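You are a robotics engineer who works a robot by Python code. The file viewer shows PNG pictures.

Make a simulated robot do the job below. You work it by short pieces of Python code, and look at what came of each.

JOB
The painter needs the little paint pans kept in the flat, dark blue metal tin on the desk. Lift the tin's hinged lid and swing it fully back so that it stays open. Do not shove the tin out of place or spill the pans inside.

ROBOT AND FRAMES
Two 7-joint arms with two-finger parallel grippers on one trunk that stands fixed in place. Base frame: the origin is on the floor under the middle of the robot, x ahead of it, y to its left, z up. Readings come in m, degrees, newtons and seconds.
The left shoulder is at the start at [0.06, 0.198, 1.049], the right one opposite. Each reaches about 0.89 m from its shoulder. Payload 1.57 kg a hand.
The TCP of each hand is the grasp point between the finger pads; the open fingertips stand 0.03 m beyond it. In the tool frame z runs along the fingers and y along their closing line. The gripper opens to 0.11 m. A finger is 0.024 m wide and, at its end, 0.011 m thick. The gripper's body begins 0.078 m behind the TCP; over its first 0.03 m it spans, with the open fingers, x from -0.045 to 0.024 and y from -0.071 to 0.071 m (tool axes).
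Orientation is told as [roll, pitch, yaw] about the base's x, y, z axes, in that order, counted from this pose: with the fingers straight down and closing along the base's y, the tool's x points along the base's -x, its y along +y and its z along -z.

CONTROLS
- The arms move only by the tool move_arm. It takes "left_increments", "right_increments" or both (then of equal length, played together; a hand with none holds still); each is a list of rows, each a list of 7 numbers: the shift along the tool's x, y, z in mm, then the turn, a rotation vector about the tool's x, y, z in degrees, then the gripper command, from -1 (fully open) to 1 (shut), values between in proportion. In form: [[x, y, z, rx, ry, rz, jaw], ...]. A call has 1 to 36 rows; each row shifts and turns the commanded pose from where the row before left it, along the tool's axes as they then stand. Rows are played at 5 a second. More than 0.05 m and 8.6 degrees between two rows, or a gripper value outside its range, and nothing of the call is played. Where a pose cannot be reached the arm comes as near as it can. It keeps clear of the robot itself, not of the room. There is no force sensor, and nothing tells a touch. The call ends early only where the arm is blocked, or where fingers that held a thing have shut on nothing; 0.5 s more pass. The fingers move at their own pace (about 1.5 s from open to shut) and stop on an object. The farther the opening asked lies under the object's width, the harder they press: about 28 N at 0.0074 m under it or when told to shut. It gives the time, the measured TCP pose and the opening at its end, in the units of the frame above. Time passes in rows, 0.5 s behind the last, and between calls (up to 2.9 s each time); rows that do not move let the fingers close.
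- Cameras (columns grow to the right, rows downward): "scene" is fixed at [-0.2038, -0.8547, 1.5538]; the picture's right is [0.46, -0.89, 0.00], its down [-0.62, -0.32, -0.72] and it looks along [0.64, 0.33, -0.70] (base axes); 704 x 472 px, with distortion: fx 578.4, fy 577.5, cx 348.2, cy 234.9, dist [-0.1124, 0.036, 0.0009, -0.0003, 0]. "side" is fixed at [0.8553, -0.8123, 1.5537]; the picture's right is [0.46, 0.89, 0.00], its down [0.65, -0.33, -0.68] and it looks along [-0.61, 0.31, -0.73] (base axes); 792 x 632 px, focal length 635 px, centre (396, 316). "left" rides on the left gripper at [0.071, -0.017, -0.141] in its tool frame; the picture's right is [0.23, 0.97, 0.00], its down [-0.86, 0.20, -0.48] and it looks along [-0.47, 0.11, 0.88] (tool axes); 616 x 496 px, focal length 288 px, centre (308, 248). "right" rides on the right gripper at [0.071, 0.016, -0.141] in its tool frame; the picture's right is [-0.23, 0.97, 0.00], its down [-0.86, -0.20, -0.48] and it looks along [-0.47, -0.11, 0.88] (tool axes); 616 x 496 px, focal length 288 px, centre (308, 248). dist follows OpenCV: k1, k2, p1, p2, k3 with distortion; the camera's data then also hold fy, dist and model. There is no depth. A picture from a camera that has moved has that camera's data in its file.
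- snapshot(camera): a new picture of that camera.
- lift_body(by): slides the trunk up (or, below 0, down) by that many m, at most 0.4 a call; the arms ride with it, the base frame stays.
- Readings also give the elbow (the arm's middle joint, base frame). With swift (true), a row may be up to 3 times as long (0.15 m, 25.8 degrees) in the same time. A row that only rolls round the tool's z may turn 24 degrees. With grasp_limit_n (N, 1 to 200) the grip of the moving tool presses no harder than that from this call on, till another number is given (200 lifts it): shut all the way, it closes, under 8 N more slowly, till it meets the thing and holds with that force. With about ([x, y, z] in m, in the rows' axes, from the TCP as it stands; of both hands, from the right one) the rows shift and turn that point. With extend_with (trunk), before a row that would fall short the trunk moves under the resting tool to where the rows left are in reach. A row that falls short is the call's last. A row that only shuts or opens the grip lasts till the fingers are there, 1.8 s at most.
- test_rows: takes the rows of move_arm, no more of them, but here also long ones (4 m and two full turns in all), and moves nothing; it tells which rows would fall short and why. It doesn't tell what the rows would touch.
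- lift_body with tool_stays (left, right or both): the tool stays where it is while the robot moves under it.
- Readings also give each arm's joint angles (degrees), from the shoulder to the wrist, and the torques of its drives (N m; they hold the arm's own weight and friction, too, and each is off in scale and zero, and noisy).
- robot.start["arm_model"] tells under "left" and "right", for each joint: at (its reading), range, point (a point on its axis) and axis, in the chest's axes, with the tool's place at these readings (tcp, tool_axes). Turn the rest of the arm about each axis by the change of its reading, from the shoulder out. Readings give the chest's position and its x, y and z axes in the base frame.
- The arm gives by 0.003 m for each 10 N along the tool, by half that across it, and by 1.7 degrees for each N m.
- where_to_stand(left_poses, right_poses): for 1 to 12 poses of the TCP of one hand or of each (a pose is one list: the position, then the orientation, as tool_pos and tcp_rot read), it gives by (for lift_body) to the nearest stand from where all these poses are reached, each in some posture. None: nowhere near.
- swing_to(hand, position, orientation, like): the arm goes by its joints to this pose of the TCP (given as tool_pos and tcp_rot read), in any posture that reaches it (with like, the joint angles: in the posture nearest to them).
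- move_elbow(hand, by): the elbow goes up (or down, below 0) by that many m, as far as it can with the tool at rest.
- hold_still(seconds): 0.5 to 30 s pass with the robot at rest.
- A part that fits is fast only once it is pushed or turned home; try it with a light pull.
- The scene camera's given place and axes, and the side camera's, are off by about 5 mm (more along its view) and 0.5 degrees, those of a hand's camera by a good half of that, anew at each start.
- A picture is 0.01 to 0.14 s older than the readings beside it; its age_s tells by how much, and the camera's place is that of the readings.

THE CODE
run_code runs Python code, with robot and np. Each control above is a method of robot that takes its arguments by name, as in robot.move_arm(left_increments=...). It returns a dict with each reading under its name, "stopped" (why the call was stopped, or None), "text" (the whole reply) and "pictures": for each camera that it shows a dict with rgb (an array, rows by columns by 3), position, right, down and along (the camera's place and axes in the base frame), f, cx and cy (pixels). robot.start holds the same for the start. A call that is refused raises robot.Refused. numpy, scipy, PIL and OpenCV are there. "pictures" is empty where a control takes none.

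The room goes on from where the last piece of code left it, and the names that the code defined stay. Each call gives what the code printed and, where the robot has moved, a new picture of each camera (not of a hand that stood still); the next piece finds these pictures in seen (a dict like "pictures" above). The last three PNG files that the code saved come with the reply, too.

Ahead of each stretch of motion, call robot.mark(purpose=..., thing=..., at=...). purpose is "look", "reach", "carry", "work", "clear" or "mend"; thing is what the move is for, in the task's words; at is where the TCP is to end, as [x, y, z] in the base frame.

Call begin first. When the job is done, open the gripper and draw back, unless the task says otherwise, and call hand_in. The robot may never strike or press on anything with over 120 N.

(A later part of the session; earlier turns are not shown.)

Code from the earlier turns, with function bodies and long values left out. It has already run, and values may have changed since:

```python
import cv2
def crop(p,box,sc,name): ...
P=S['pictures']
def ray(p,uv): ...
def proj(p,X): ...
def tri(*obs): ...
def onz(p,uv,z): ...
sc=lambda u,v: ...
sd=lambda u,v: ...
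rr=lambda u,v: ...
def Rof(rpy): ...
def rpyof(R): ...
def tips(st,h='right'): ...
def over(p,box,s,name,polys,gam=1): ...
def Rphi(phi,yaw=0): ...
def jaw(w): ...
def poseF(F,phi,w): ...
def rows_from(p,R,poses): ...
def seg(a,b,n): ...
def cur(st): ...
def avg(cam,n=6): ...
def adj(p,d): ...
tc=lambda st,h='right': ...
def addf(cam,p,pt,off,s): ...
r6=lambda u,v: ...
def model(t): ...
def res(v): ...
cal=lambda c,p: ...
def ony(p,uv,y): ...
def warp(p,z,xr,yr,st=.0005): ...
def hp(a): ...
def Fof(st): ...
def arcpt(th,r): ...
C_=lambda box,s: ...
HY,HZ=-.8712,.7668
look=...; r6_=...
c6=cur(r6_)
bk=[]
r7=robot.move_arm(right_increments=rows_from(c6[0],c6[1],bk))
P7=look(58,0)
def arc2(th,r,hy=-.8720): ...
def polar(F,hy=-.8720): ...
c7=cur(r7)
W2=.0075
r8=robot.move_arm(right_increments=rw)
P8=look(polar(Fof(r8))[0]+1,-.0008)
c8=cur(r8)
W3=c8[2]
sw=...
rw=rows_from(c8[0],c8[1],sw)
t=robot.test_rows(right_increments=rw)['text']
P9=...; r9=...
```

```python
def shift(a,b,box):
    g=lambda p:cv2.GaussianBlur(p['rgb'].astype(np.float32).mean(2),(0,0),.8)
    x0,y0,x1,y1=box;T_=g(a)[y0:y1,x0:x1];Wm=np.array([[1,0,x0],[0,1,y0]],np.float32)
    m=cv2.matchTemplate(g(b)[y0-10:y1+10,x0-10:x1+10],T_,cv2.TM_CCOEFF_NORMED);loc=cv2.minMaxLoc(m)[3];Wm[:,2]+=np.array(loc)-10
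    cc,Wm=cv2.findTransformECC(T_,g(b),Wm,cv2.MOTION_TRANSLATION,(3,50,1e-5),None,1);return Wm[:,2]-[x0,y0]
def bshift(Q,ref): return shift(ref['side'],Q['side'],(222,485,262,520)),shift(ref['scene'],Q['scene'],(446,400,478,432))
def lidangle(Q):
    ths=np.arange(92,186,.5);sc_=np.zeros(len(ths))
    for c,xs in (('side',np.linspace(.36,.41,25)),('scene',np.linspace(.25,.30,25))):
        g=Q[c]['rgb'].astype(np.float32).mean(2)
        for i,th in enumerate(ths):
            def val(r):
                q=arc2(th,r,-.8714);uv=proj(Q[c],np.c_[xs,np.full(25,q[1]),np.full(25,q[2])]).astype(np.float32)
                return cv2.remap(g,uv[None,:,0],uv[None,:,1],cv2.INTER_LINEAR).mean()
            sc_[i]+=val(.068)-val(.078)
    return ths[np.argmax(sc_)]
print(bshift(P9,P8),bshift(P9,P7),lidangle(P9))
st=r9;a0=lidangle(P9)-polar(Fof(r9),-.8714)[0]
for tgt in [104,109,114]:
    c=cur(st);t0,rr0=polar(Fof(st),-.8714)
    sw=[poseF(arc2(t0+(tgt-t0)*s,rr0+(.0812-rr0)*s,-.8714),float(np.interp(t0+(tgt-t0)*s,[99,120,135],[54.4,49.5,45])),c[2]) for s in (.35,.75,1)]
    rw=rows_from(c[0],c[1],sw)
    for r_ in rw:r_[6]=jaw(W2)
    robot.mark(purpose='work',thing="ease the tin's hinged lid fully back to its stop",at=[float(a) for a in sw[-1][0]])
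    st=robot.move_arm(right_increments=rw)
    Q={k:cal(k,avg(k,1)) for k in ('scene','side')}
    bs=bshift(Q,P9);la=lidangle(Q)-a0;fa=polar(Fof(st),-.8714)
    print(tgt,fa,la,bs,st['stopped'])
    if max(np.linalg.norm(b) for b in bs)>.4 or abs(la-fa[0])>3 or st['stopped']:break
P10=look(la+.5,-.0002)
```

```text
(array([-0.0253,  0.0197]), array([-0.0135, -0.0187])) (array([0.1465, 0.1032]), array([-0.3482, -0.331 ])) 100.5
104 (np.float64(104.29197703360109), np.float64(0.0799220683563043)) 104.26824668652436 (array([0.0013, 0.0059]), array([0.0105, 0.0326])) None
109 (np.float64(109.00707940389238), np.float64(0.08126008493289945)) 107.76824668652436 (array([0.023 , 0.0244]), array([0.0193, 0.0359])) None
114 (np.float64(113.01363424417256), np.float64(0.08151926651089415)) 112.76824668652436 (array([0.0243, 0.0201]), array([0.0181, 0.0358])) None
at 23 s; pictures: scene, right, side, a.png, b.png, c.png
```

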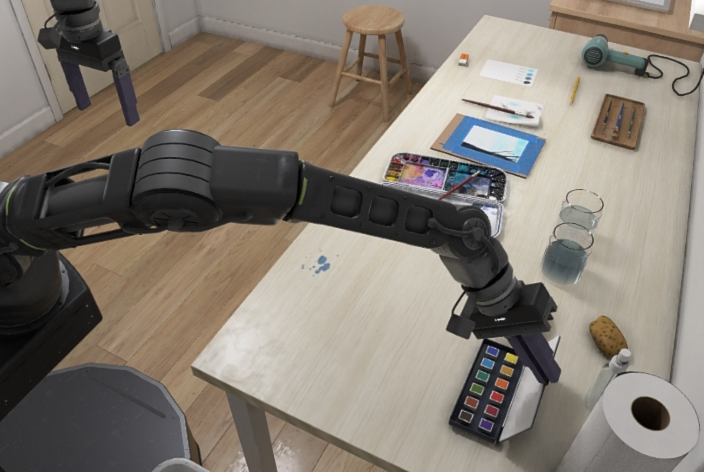

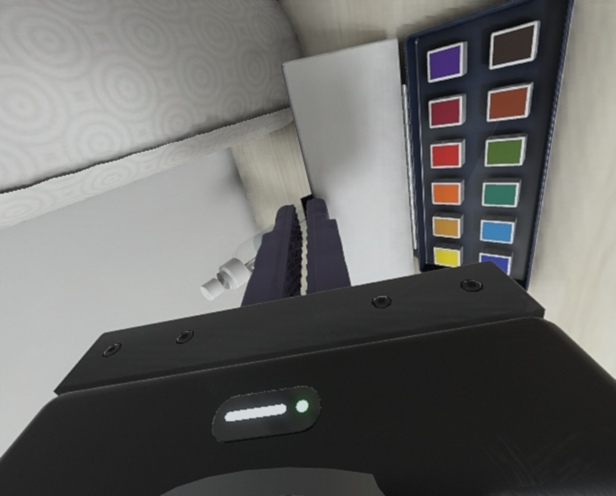

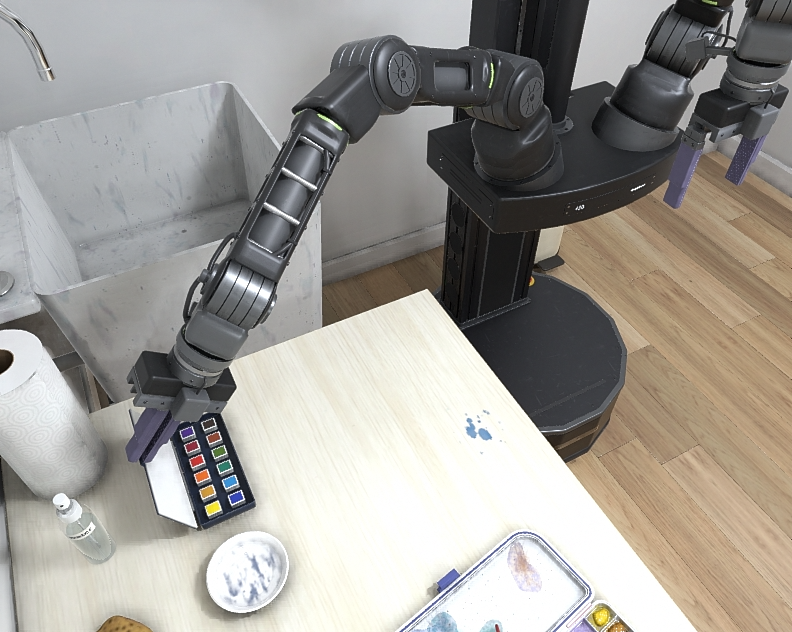

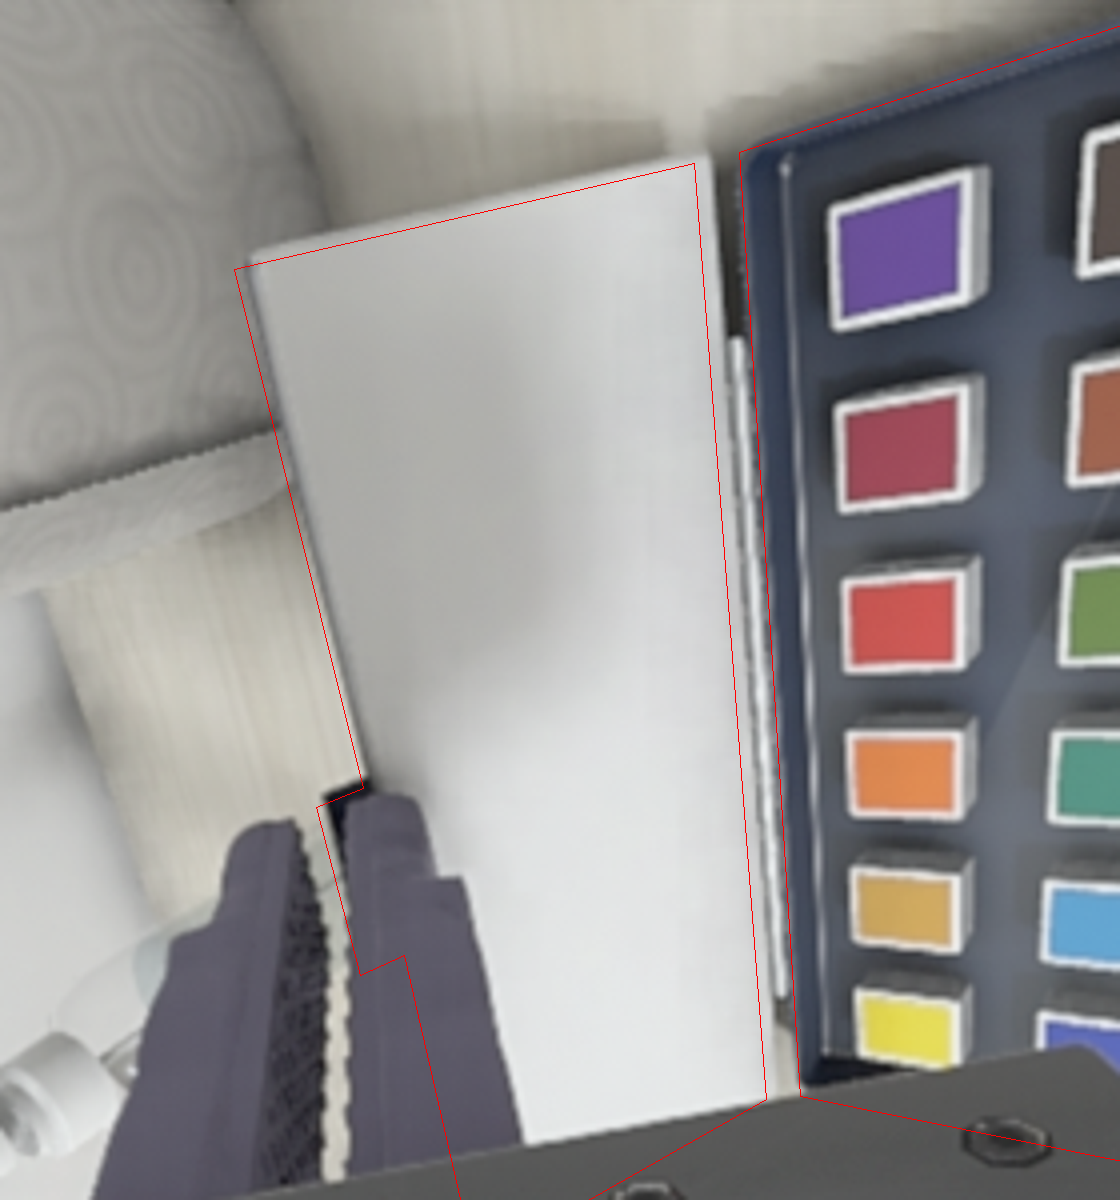

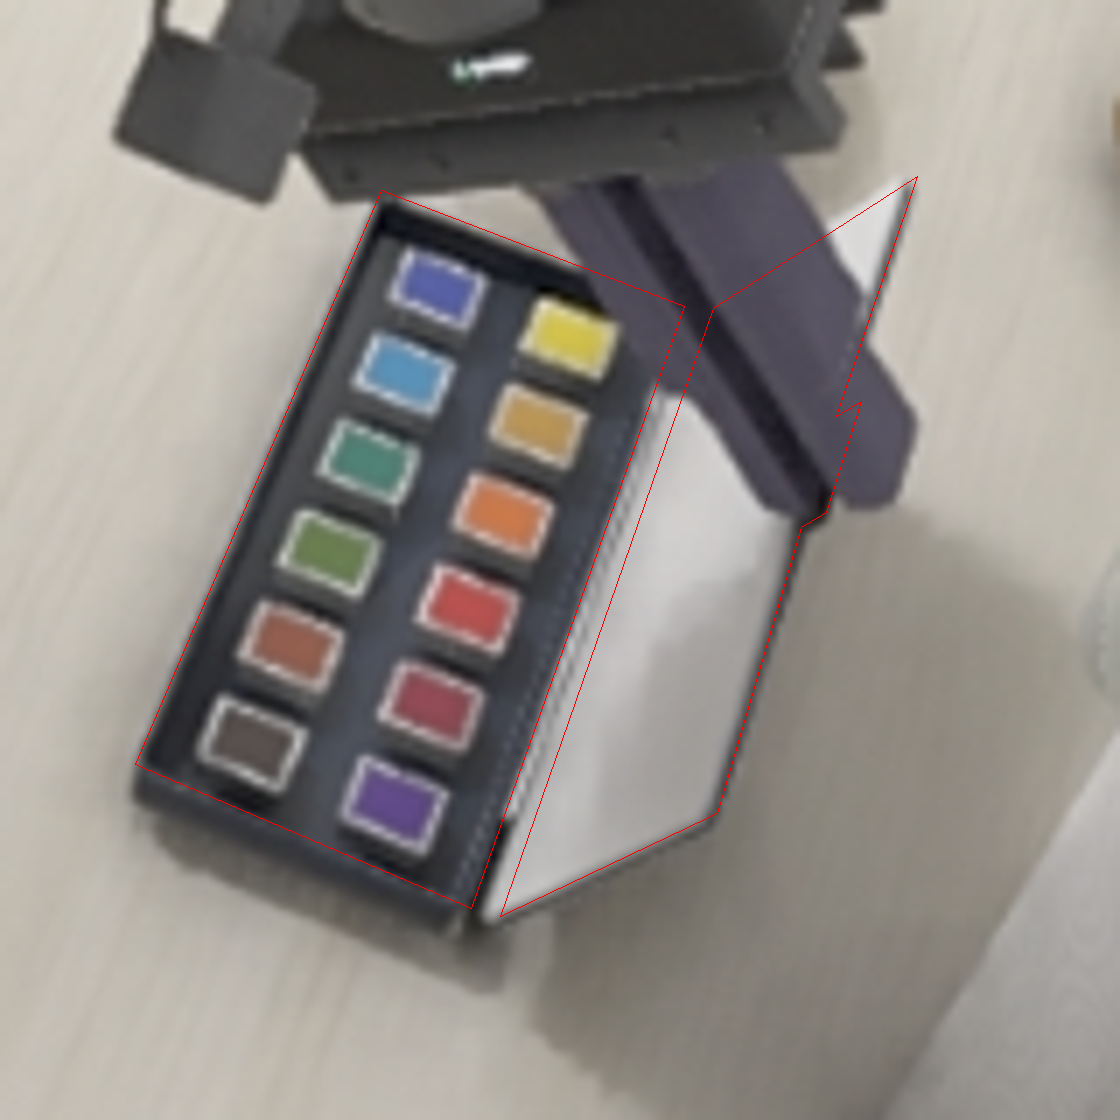

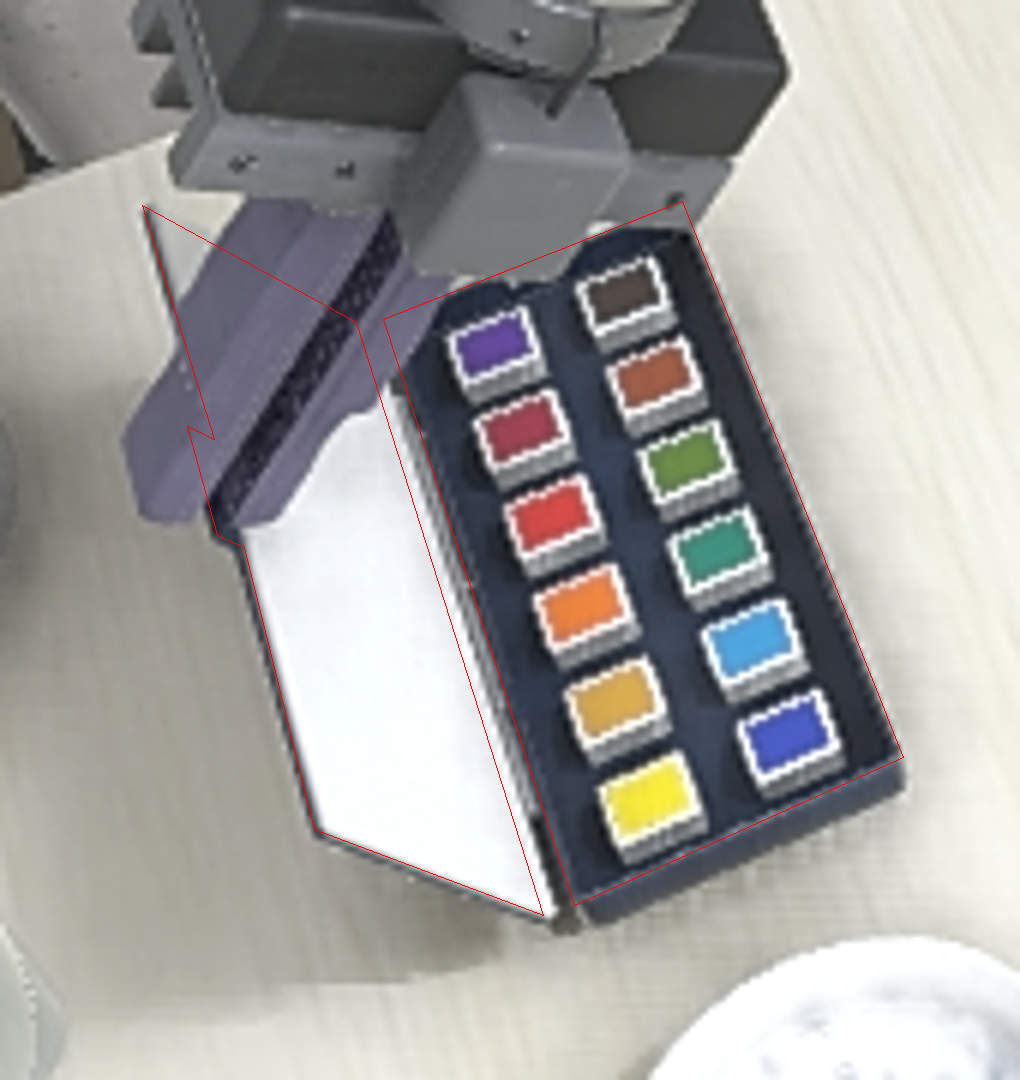

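```python
def ease(tgts):
    global st,la,Q
    for tgt in tgts:
        c=cur(st);t0,rr0=polar(Fof(st),-.8714)
        sw=[poseF(arc2(t0+(tgt-t0)*s,rr0+(.0815-rr0)*s,-.8714),float(np.interp(t0+(tgt-t0)*s,[99,120,135,160,180],[54.4,49.5,45.5,39,35])),c[2]) for s in (.35,.75,1)]
        rw=rows_from(c[0],c[1],sw)
        for r_ in rw:r_[6]=jaw(W2)
        t=robot.test_rows(right_increments=rw)['text']
        if 'every row' not in t: print(t);break
        robot.mark(purpose='work',thing="ease the tin's hinged lid fully back to its stop",at=[float(a) for a in sw[-1][0]])
        st=robot.move_arm(right_increments=rw)
        Q={k:cal(k,avg(k,1)) for k in ('scene','side')}
        bs=bshift(Q,P9);la=lidangle(Q)-a0;fa=polar(Fof(st),-.8714)
        print(tgt,fa,la,bs,st['stopped'])
        if max(np.linalg.norm(b) for b in bs)>.4 or abs(la-fa[0])>3 or st['stopped']:break
ease([118.5,123.5,128.5,133.5,138.5])
P11=look(la+.5,-.0002)
```

```text
118.5 (np.float64(119.24176580803828), np.float64(0.08163647131857843)) 117.76824668652436 (array([-0.6824, -0.5939]), array([ 0.6798, -0.5   ])) None
at 24 s; pictures: scene, right, side, a.png, b.png, c.png
```

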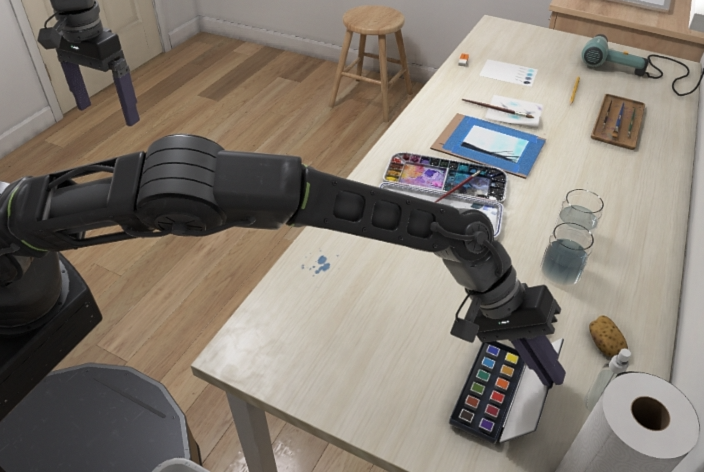

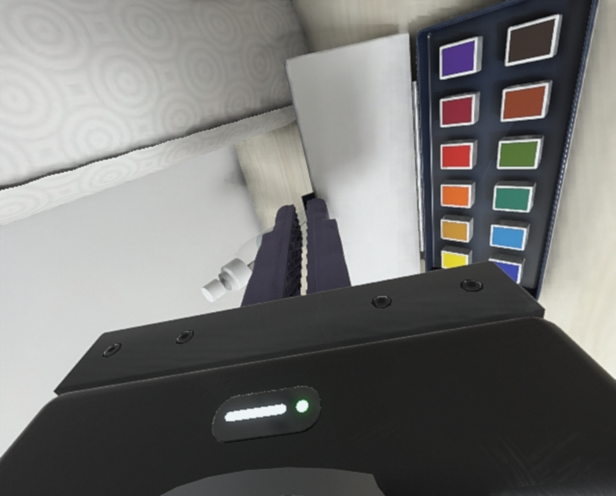

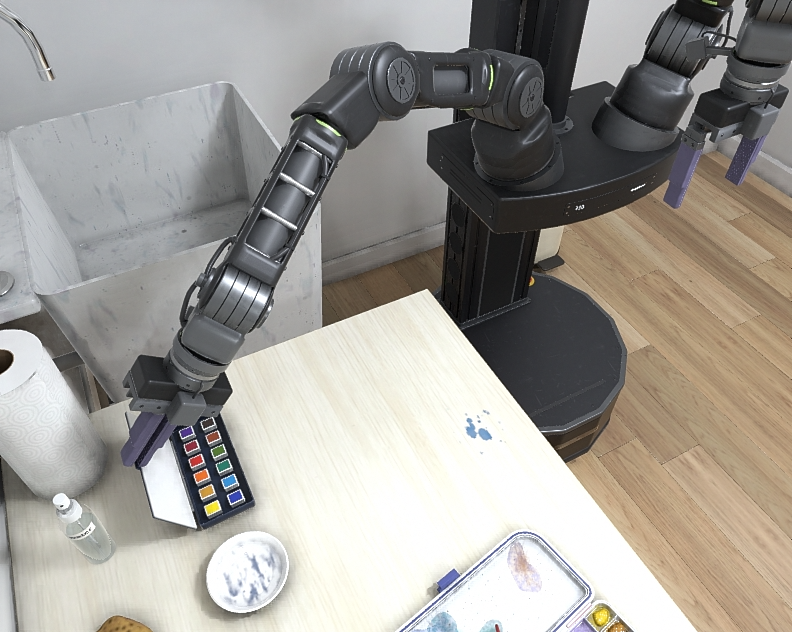

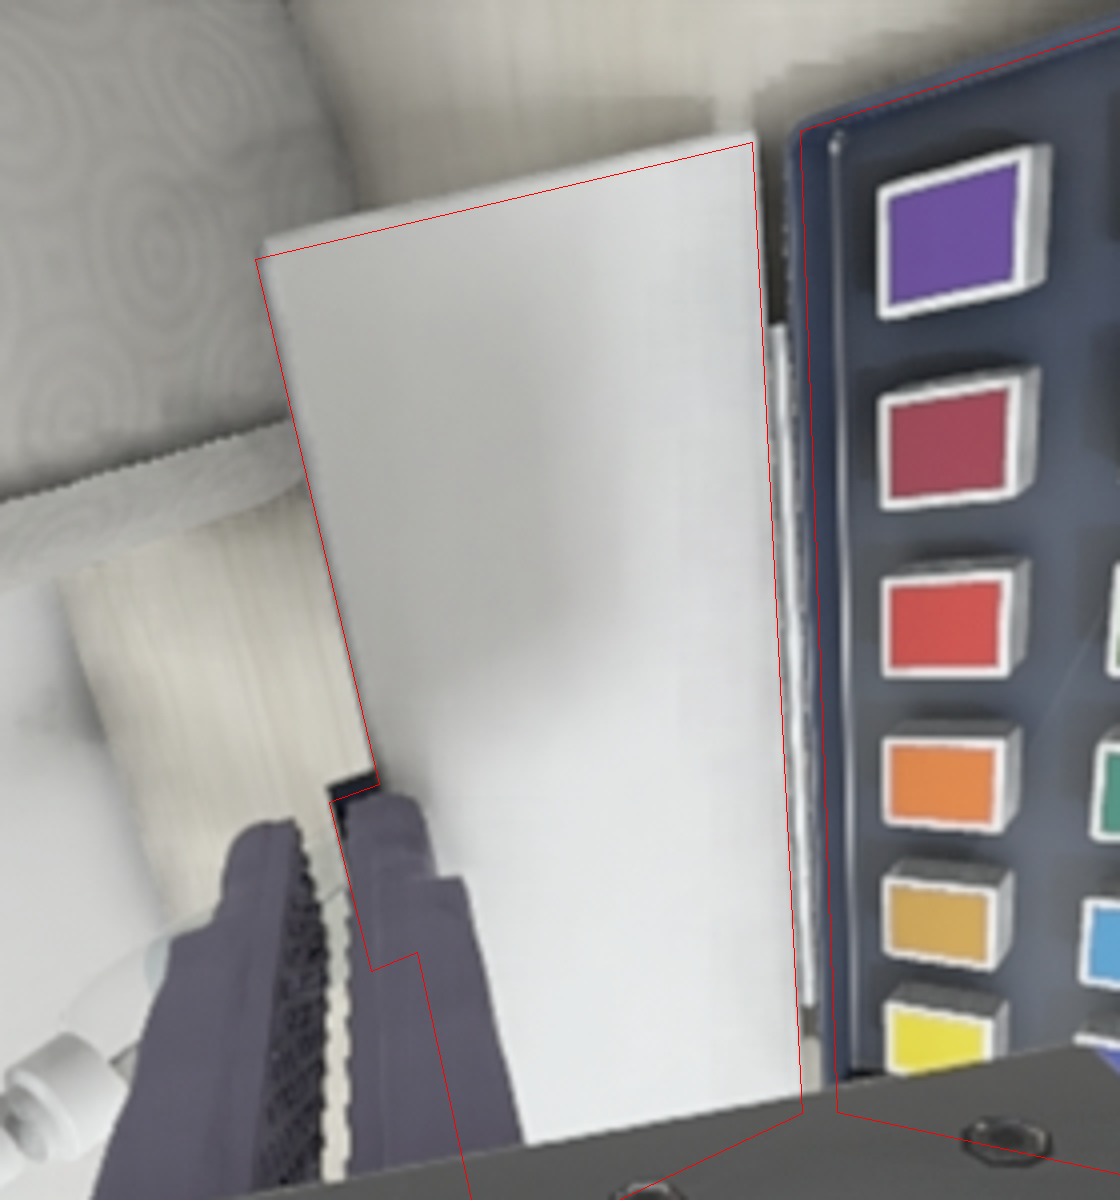

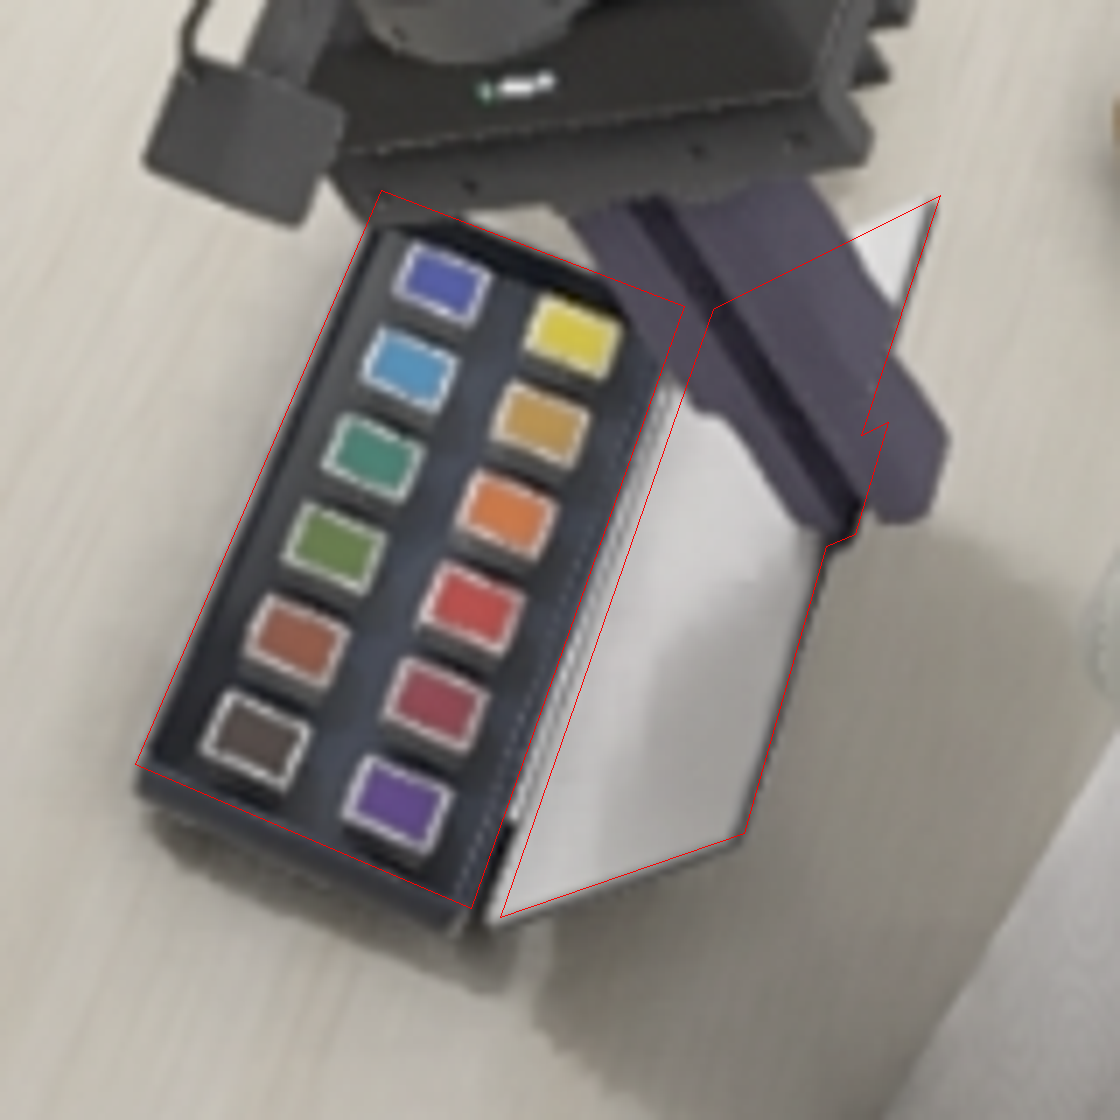

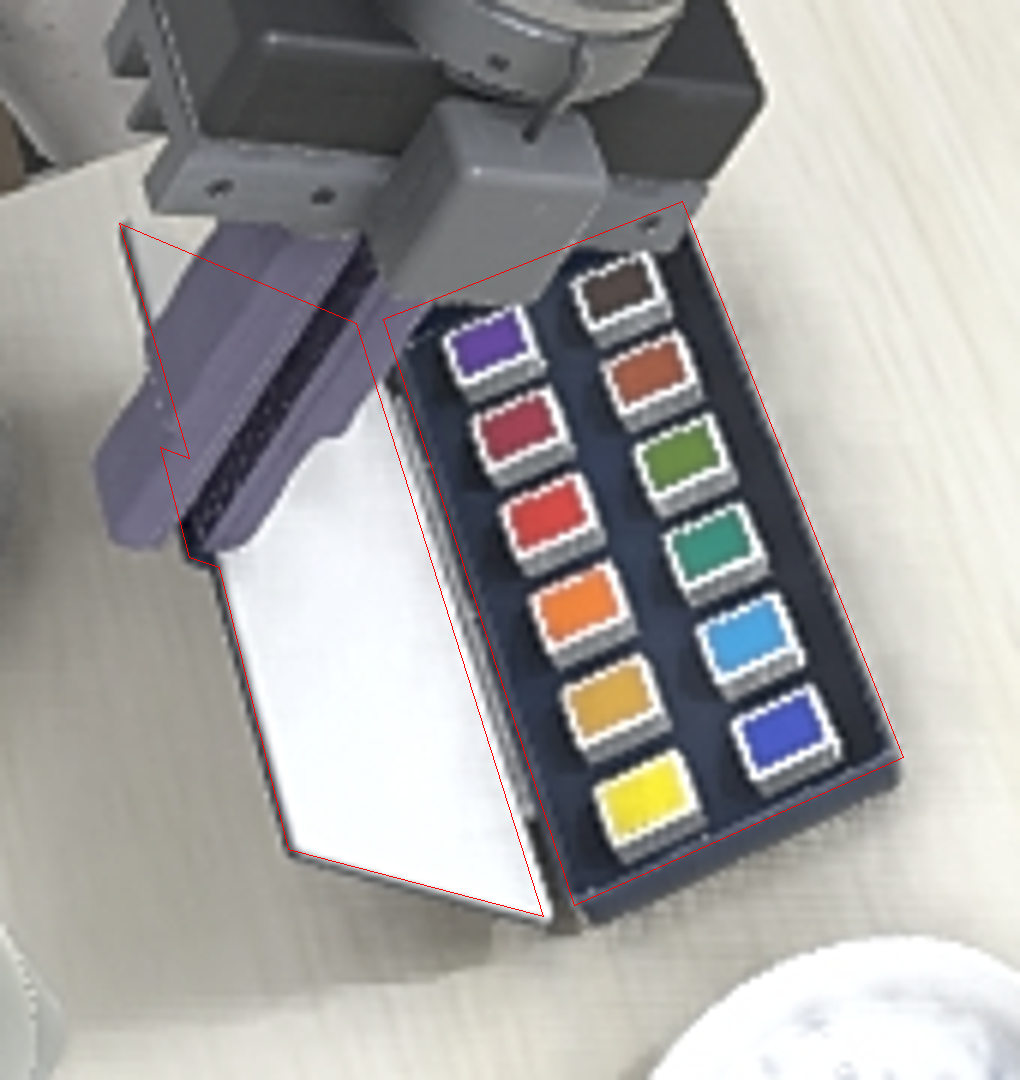

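```python
bs=bshift(P11,P9)
J=[];yv=[]
for cam,pt,b in (('side',np.array([.395,-.808,.76]),bs[0]),('scene',np.array([.265,-.808,.76]),bs[1])):
    u0=proj(P9[cam],pt)[0];J.append(np.stack([proj(P9[cam],pt+e*.001)[0]-u0 for e in np.eye(3)],1));yv.append(b)
dd=np.linalg.lstsq(np.vstack(J),np.concatenate(yv),rcond=None)[0];print('front of base moved, mm',dd)
if dd[2]>.8:
    c=cur(st);nrm=np.array([0,.883,.469]);ax=np.array([0,.72,.69])
    out=[(c[0]+nrm*a+ax*b,c[1],w) for a,b,w in [(.0015,0,W2),(.0035,0,W2),(.006,0,W2),(.009,.003,W2),(.01,.014,W2),(.01,.033,.02),(.01,.058,.04),(.01,.086,.06),(.01,.113,.08),(.01,.136,.1),(.01,.153,.11),(.01,.164,.11),(.01,.169,.11)]]
    robot.mark(purpose='clear',thing="the tin's open lid",at=[float(a) for a in out[-1][0]])
    r12=robot.move_arm(right_increments=rows_from(c[0],c[1],out))
    print(r12['right_tool_pos'],r12['right_width'],r12['stopped'])
    Q={k:cal(k,avg(k,2)) for k in ('scene','side')}
    la=lidangle(Q)-a0;print(la,bshift(Q,P9))
    P12=look(la+.5,0)
```

```text
front of base moved, mm [ 0.0035 -0.6415  2.195 ]
[0.3301, -0.7637, 0.9836] 0.1098 None
115.26824668652436 (array([-0.5666,  0.3124]), array([0.6299, 0.2762]))
at 27 s; pictures: scene, right, side, a.png, b.png, c.png
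```

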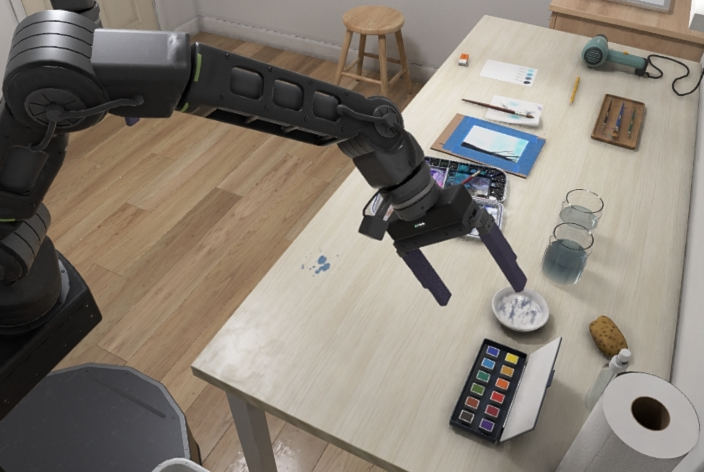

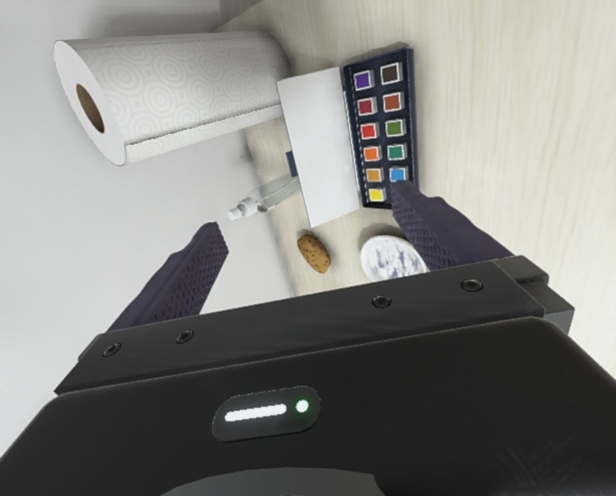

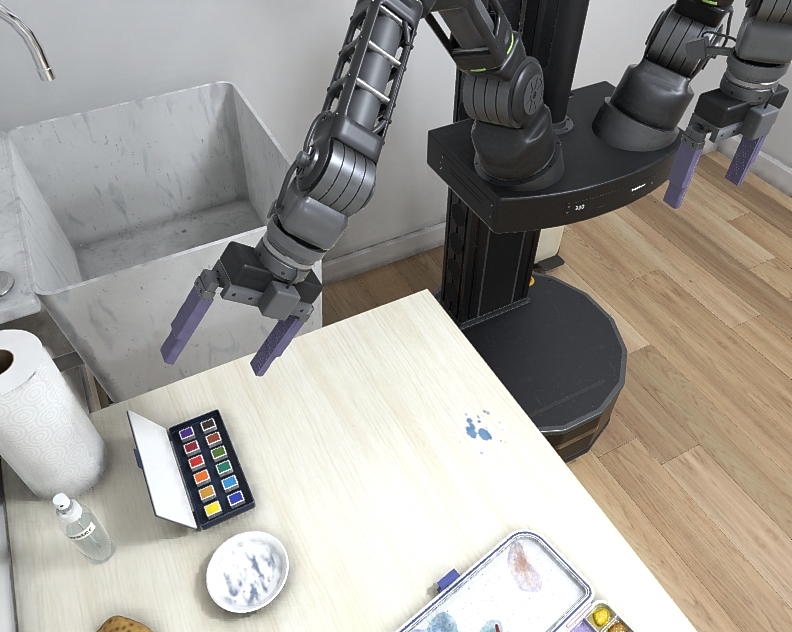

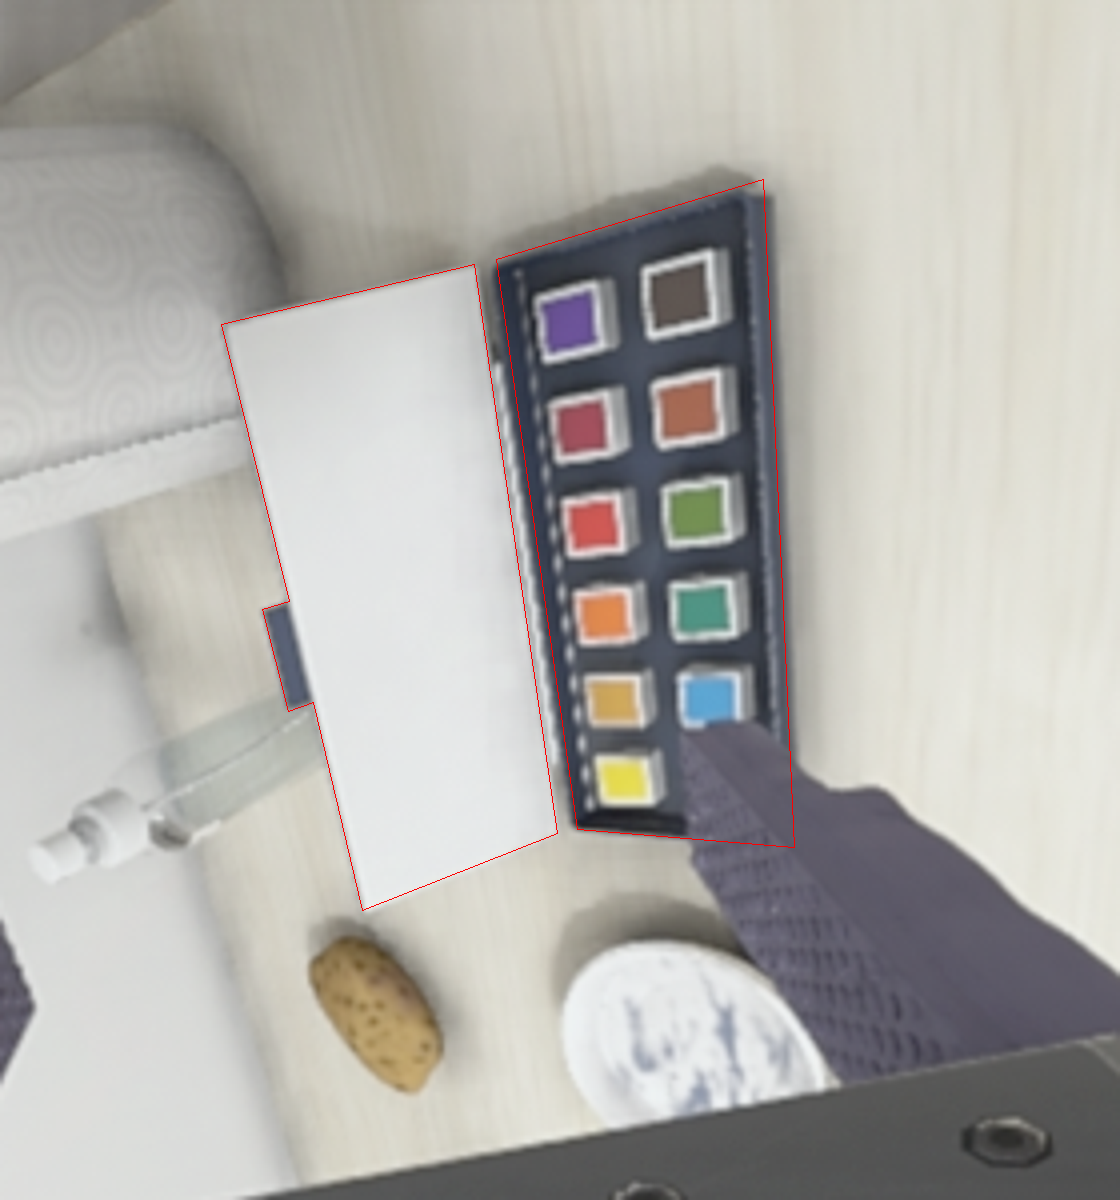

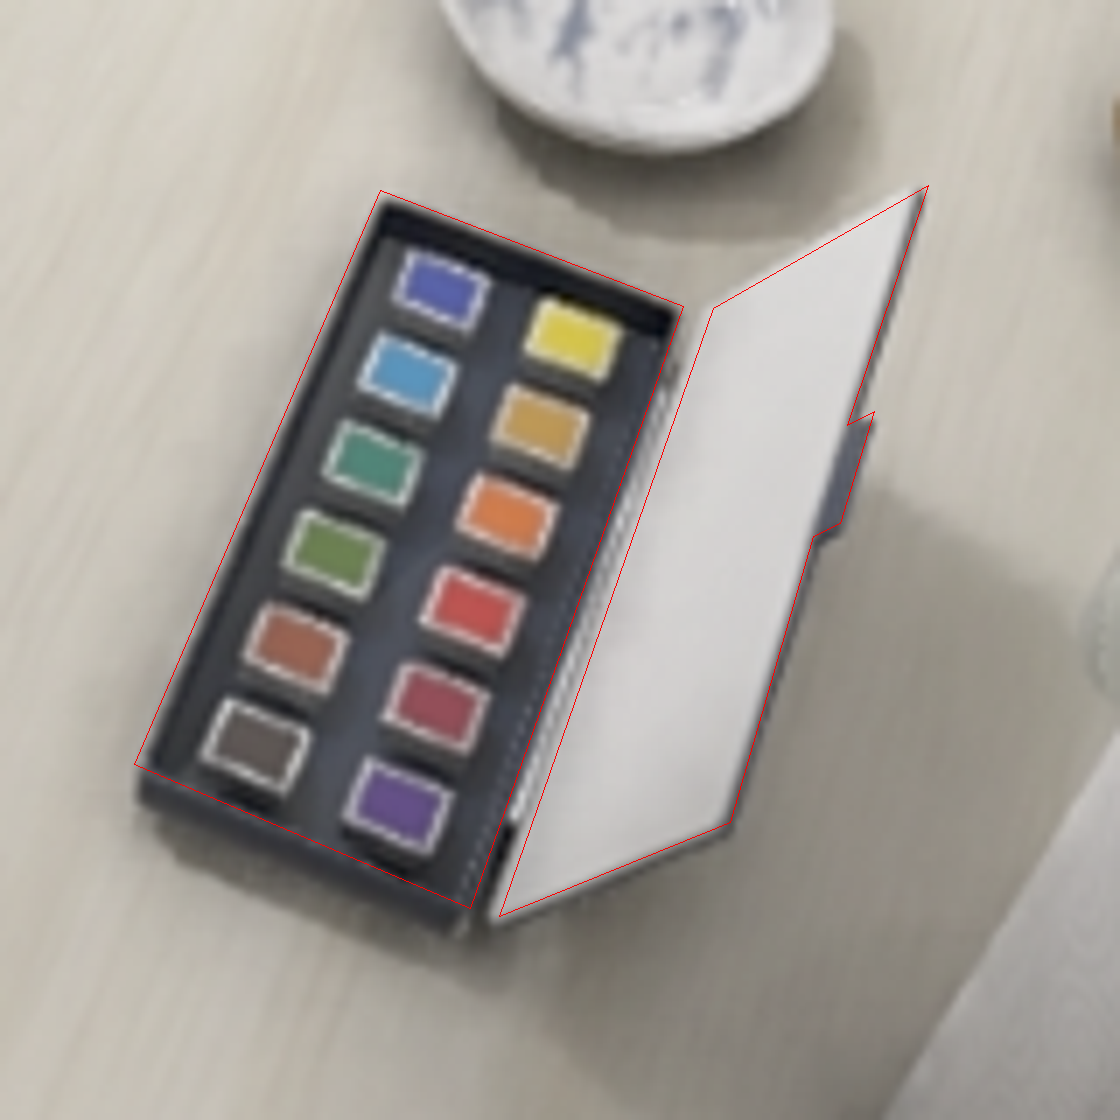

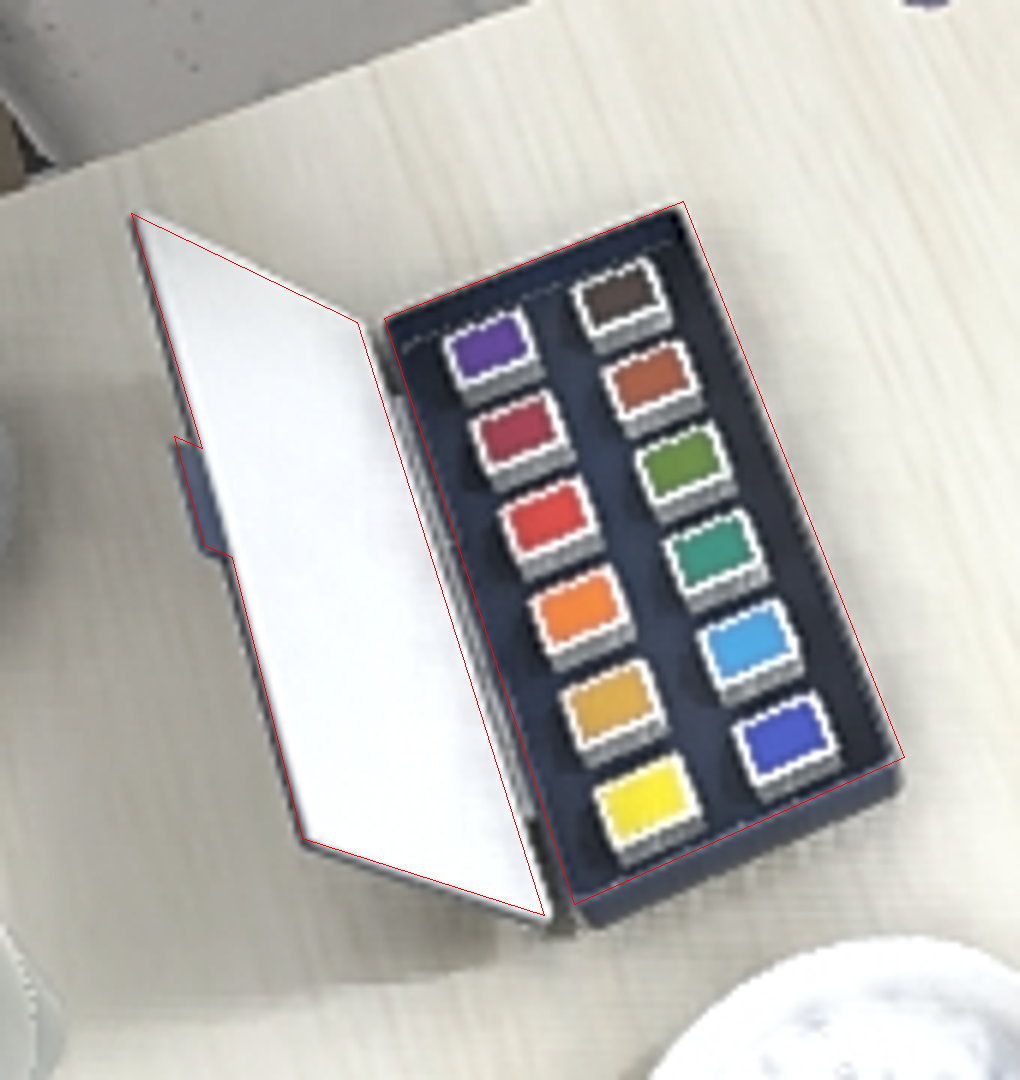

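```python
Q={k:cal(k,avg(k,2)) for k in ('scene','side')}
print('lid',lidangle(Q)-a0)
for nm,cam,box in [('dish','side',(215,535,290,612)),('bottle','side',(50,490,118,565)),('roll','scene',(600,372,690,455)),('sponge','scene',(586,313,630,350)),('glasses','scene',(540,190,606,285)),('tin end','side',(225,506,260,528)),('tin end','scene',(444,424,480,442))]:
    print(nm,np.round(shift(P[cam],Q[cam],box),2))
```

```text
lid 115.26824668652436
dish [-0.01 -0.03]
bottle [-0.2   0.15]
roll [ 0.01 -0.  ]
sponge [-0.05 -0.02]
glasses [ 0.01 -0.01]
tin end [-0.82 -0.05]
tin end [-0.73 -1.66]
at 27 s; pictures: none, as the robot has not moved
```

Request:
hand_in()

```text
Handed in.
```

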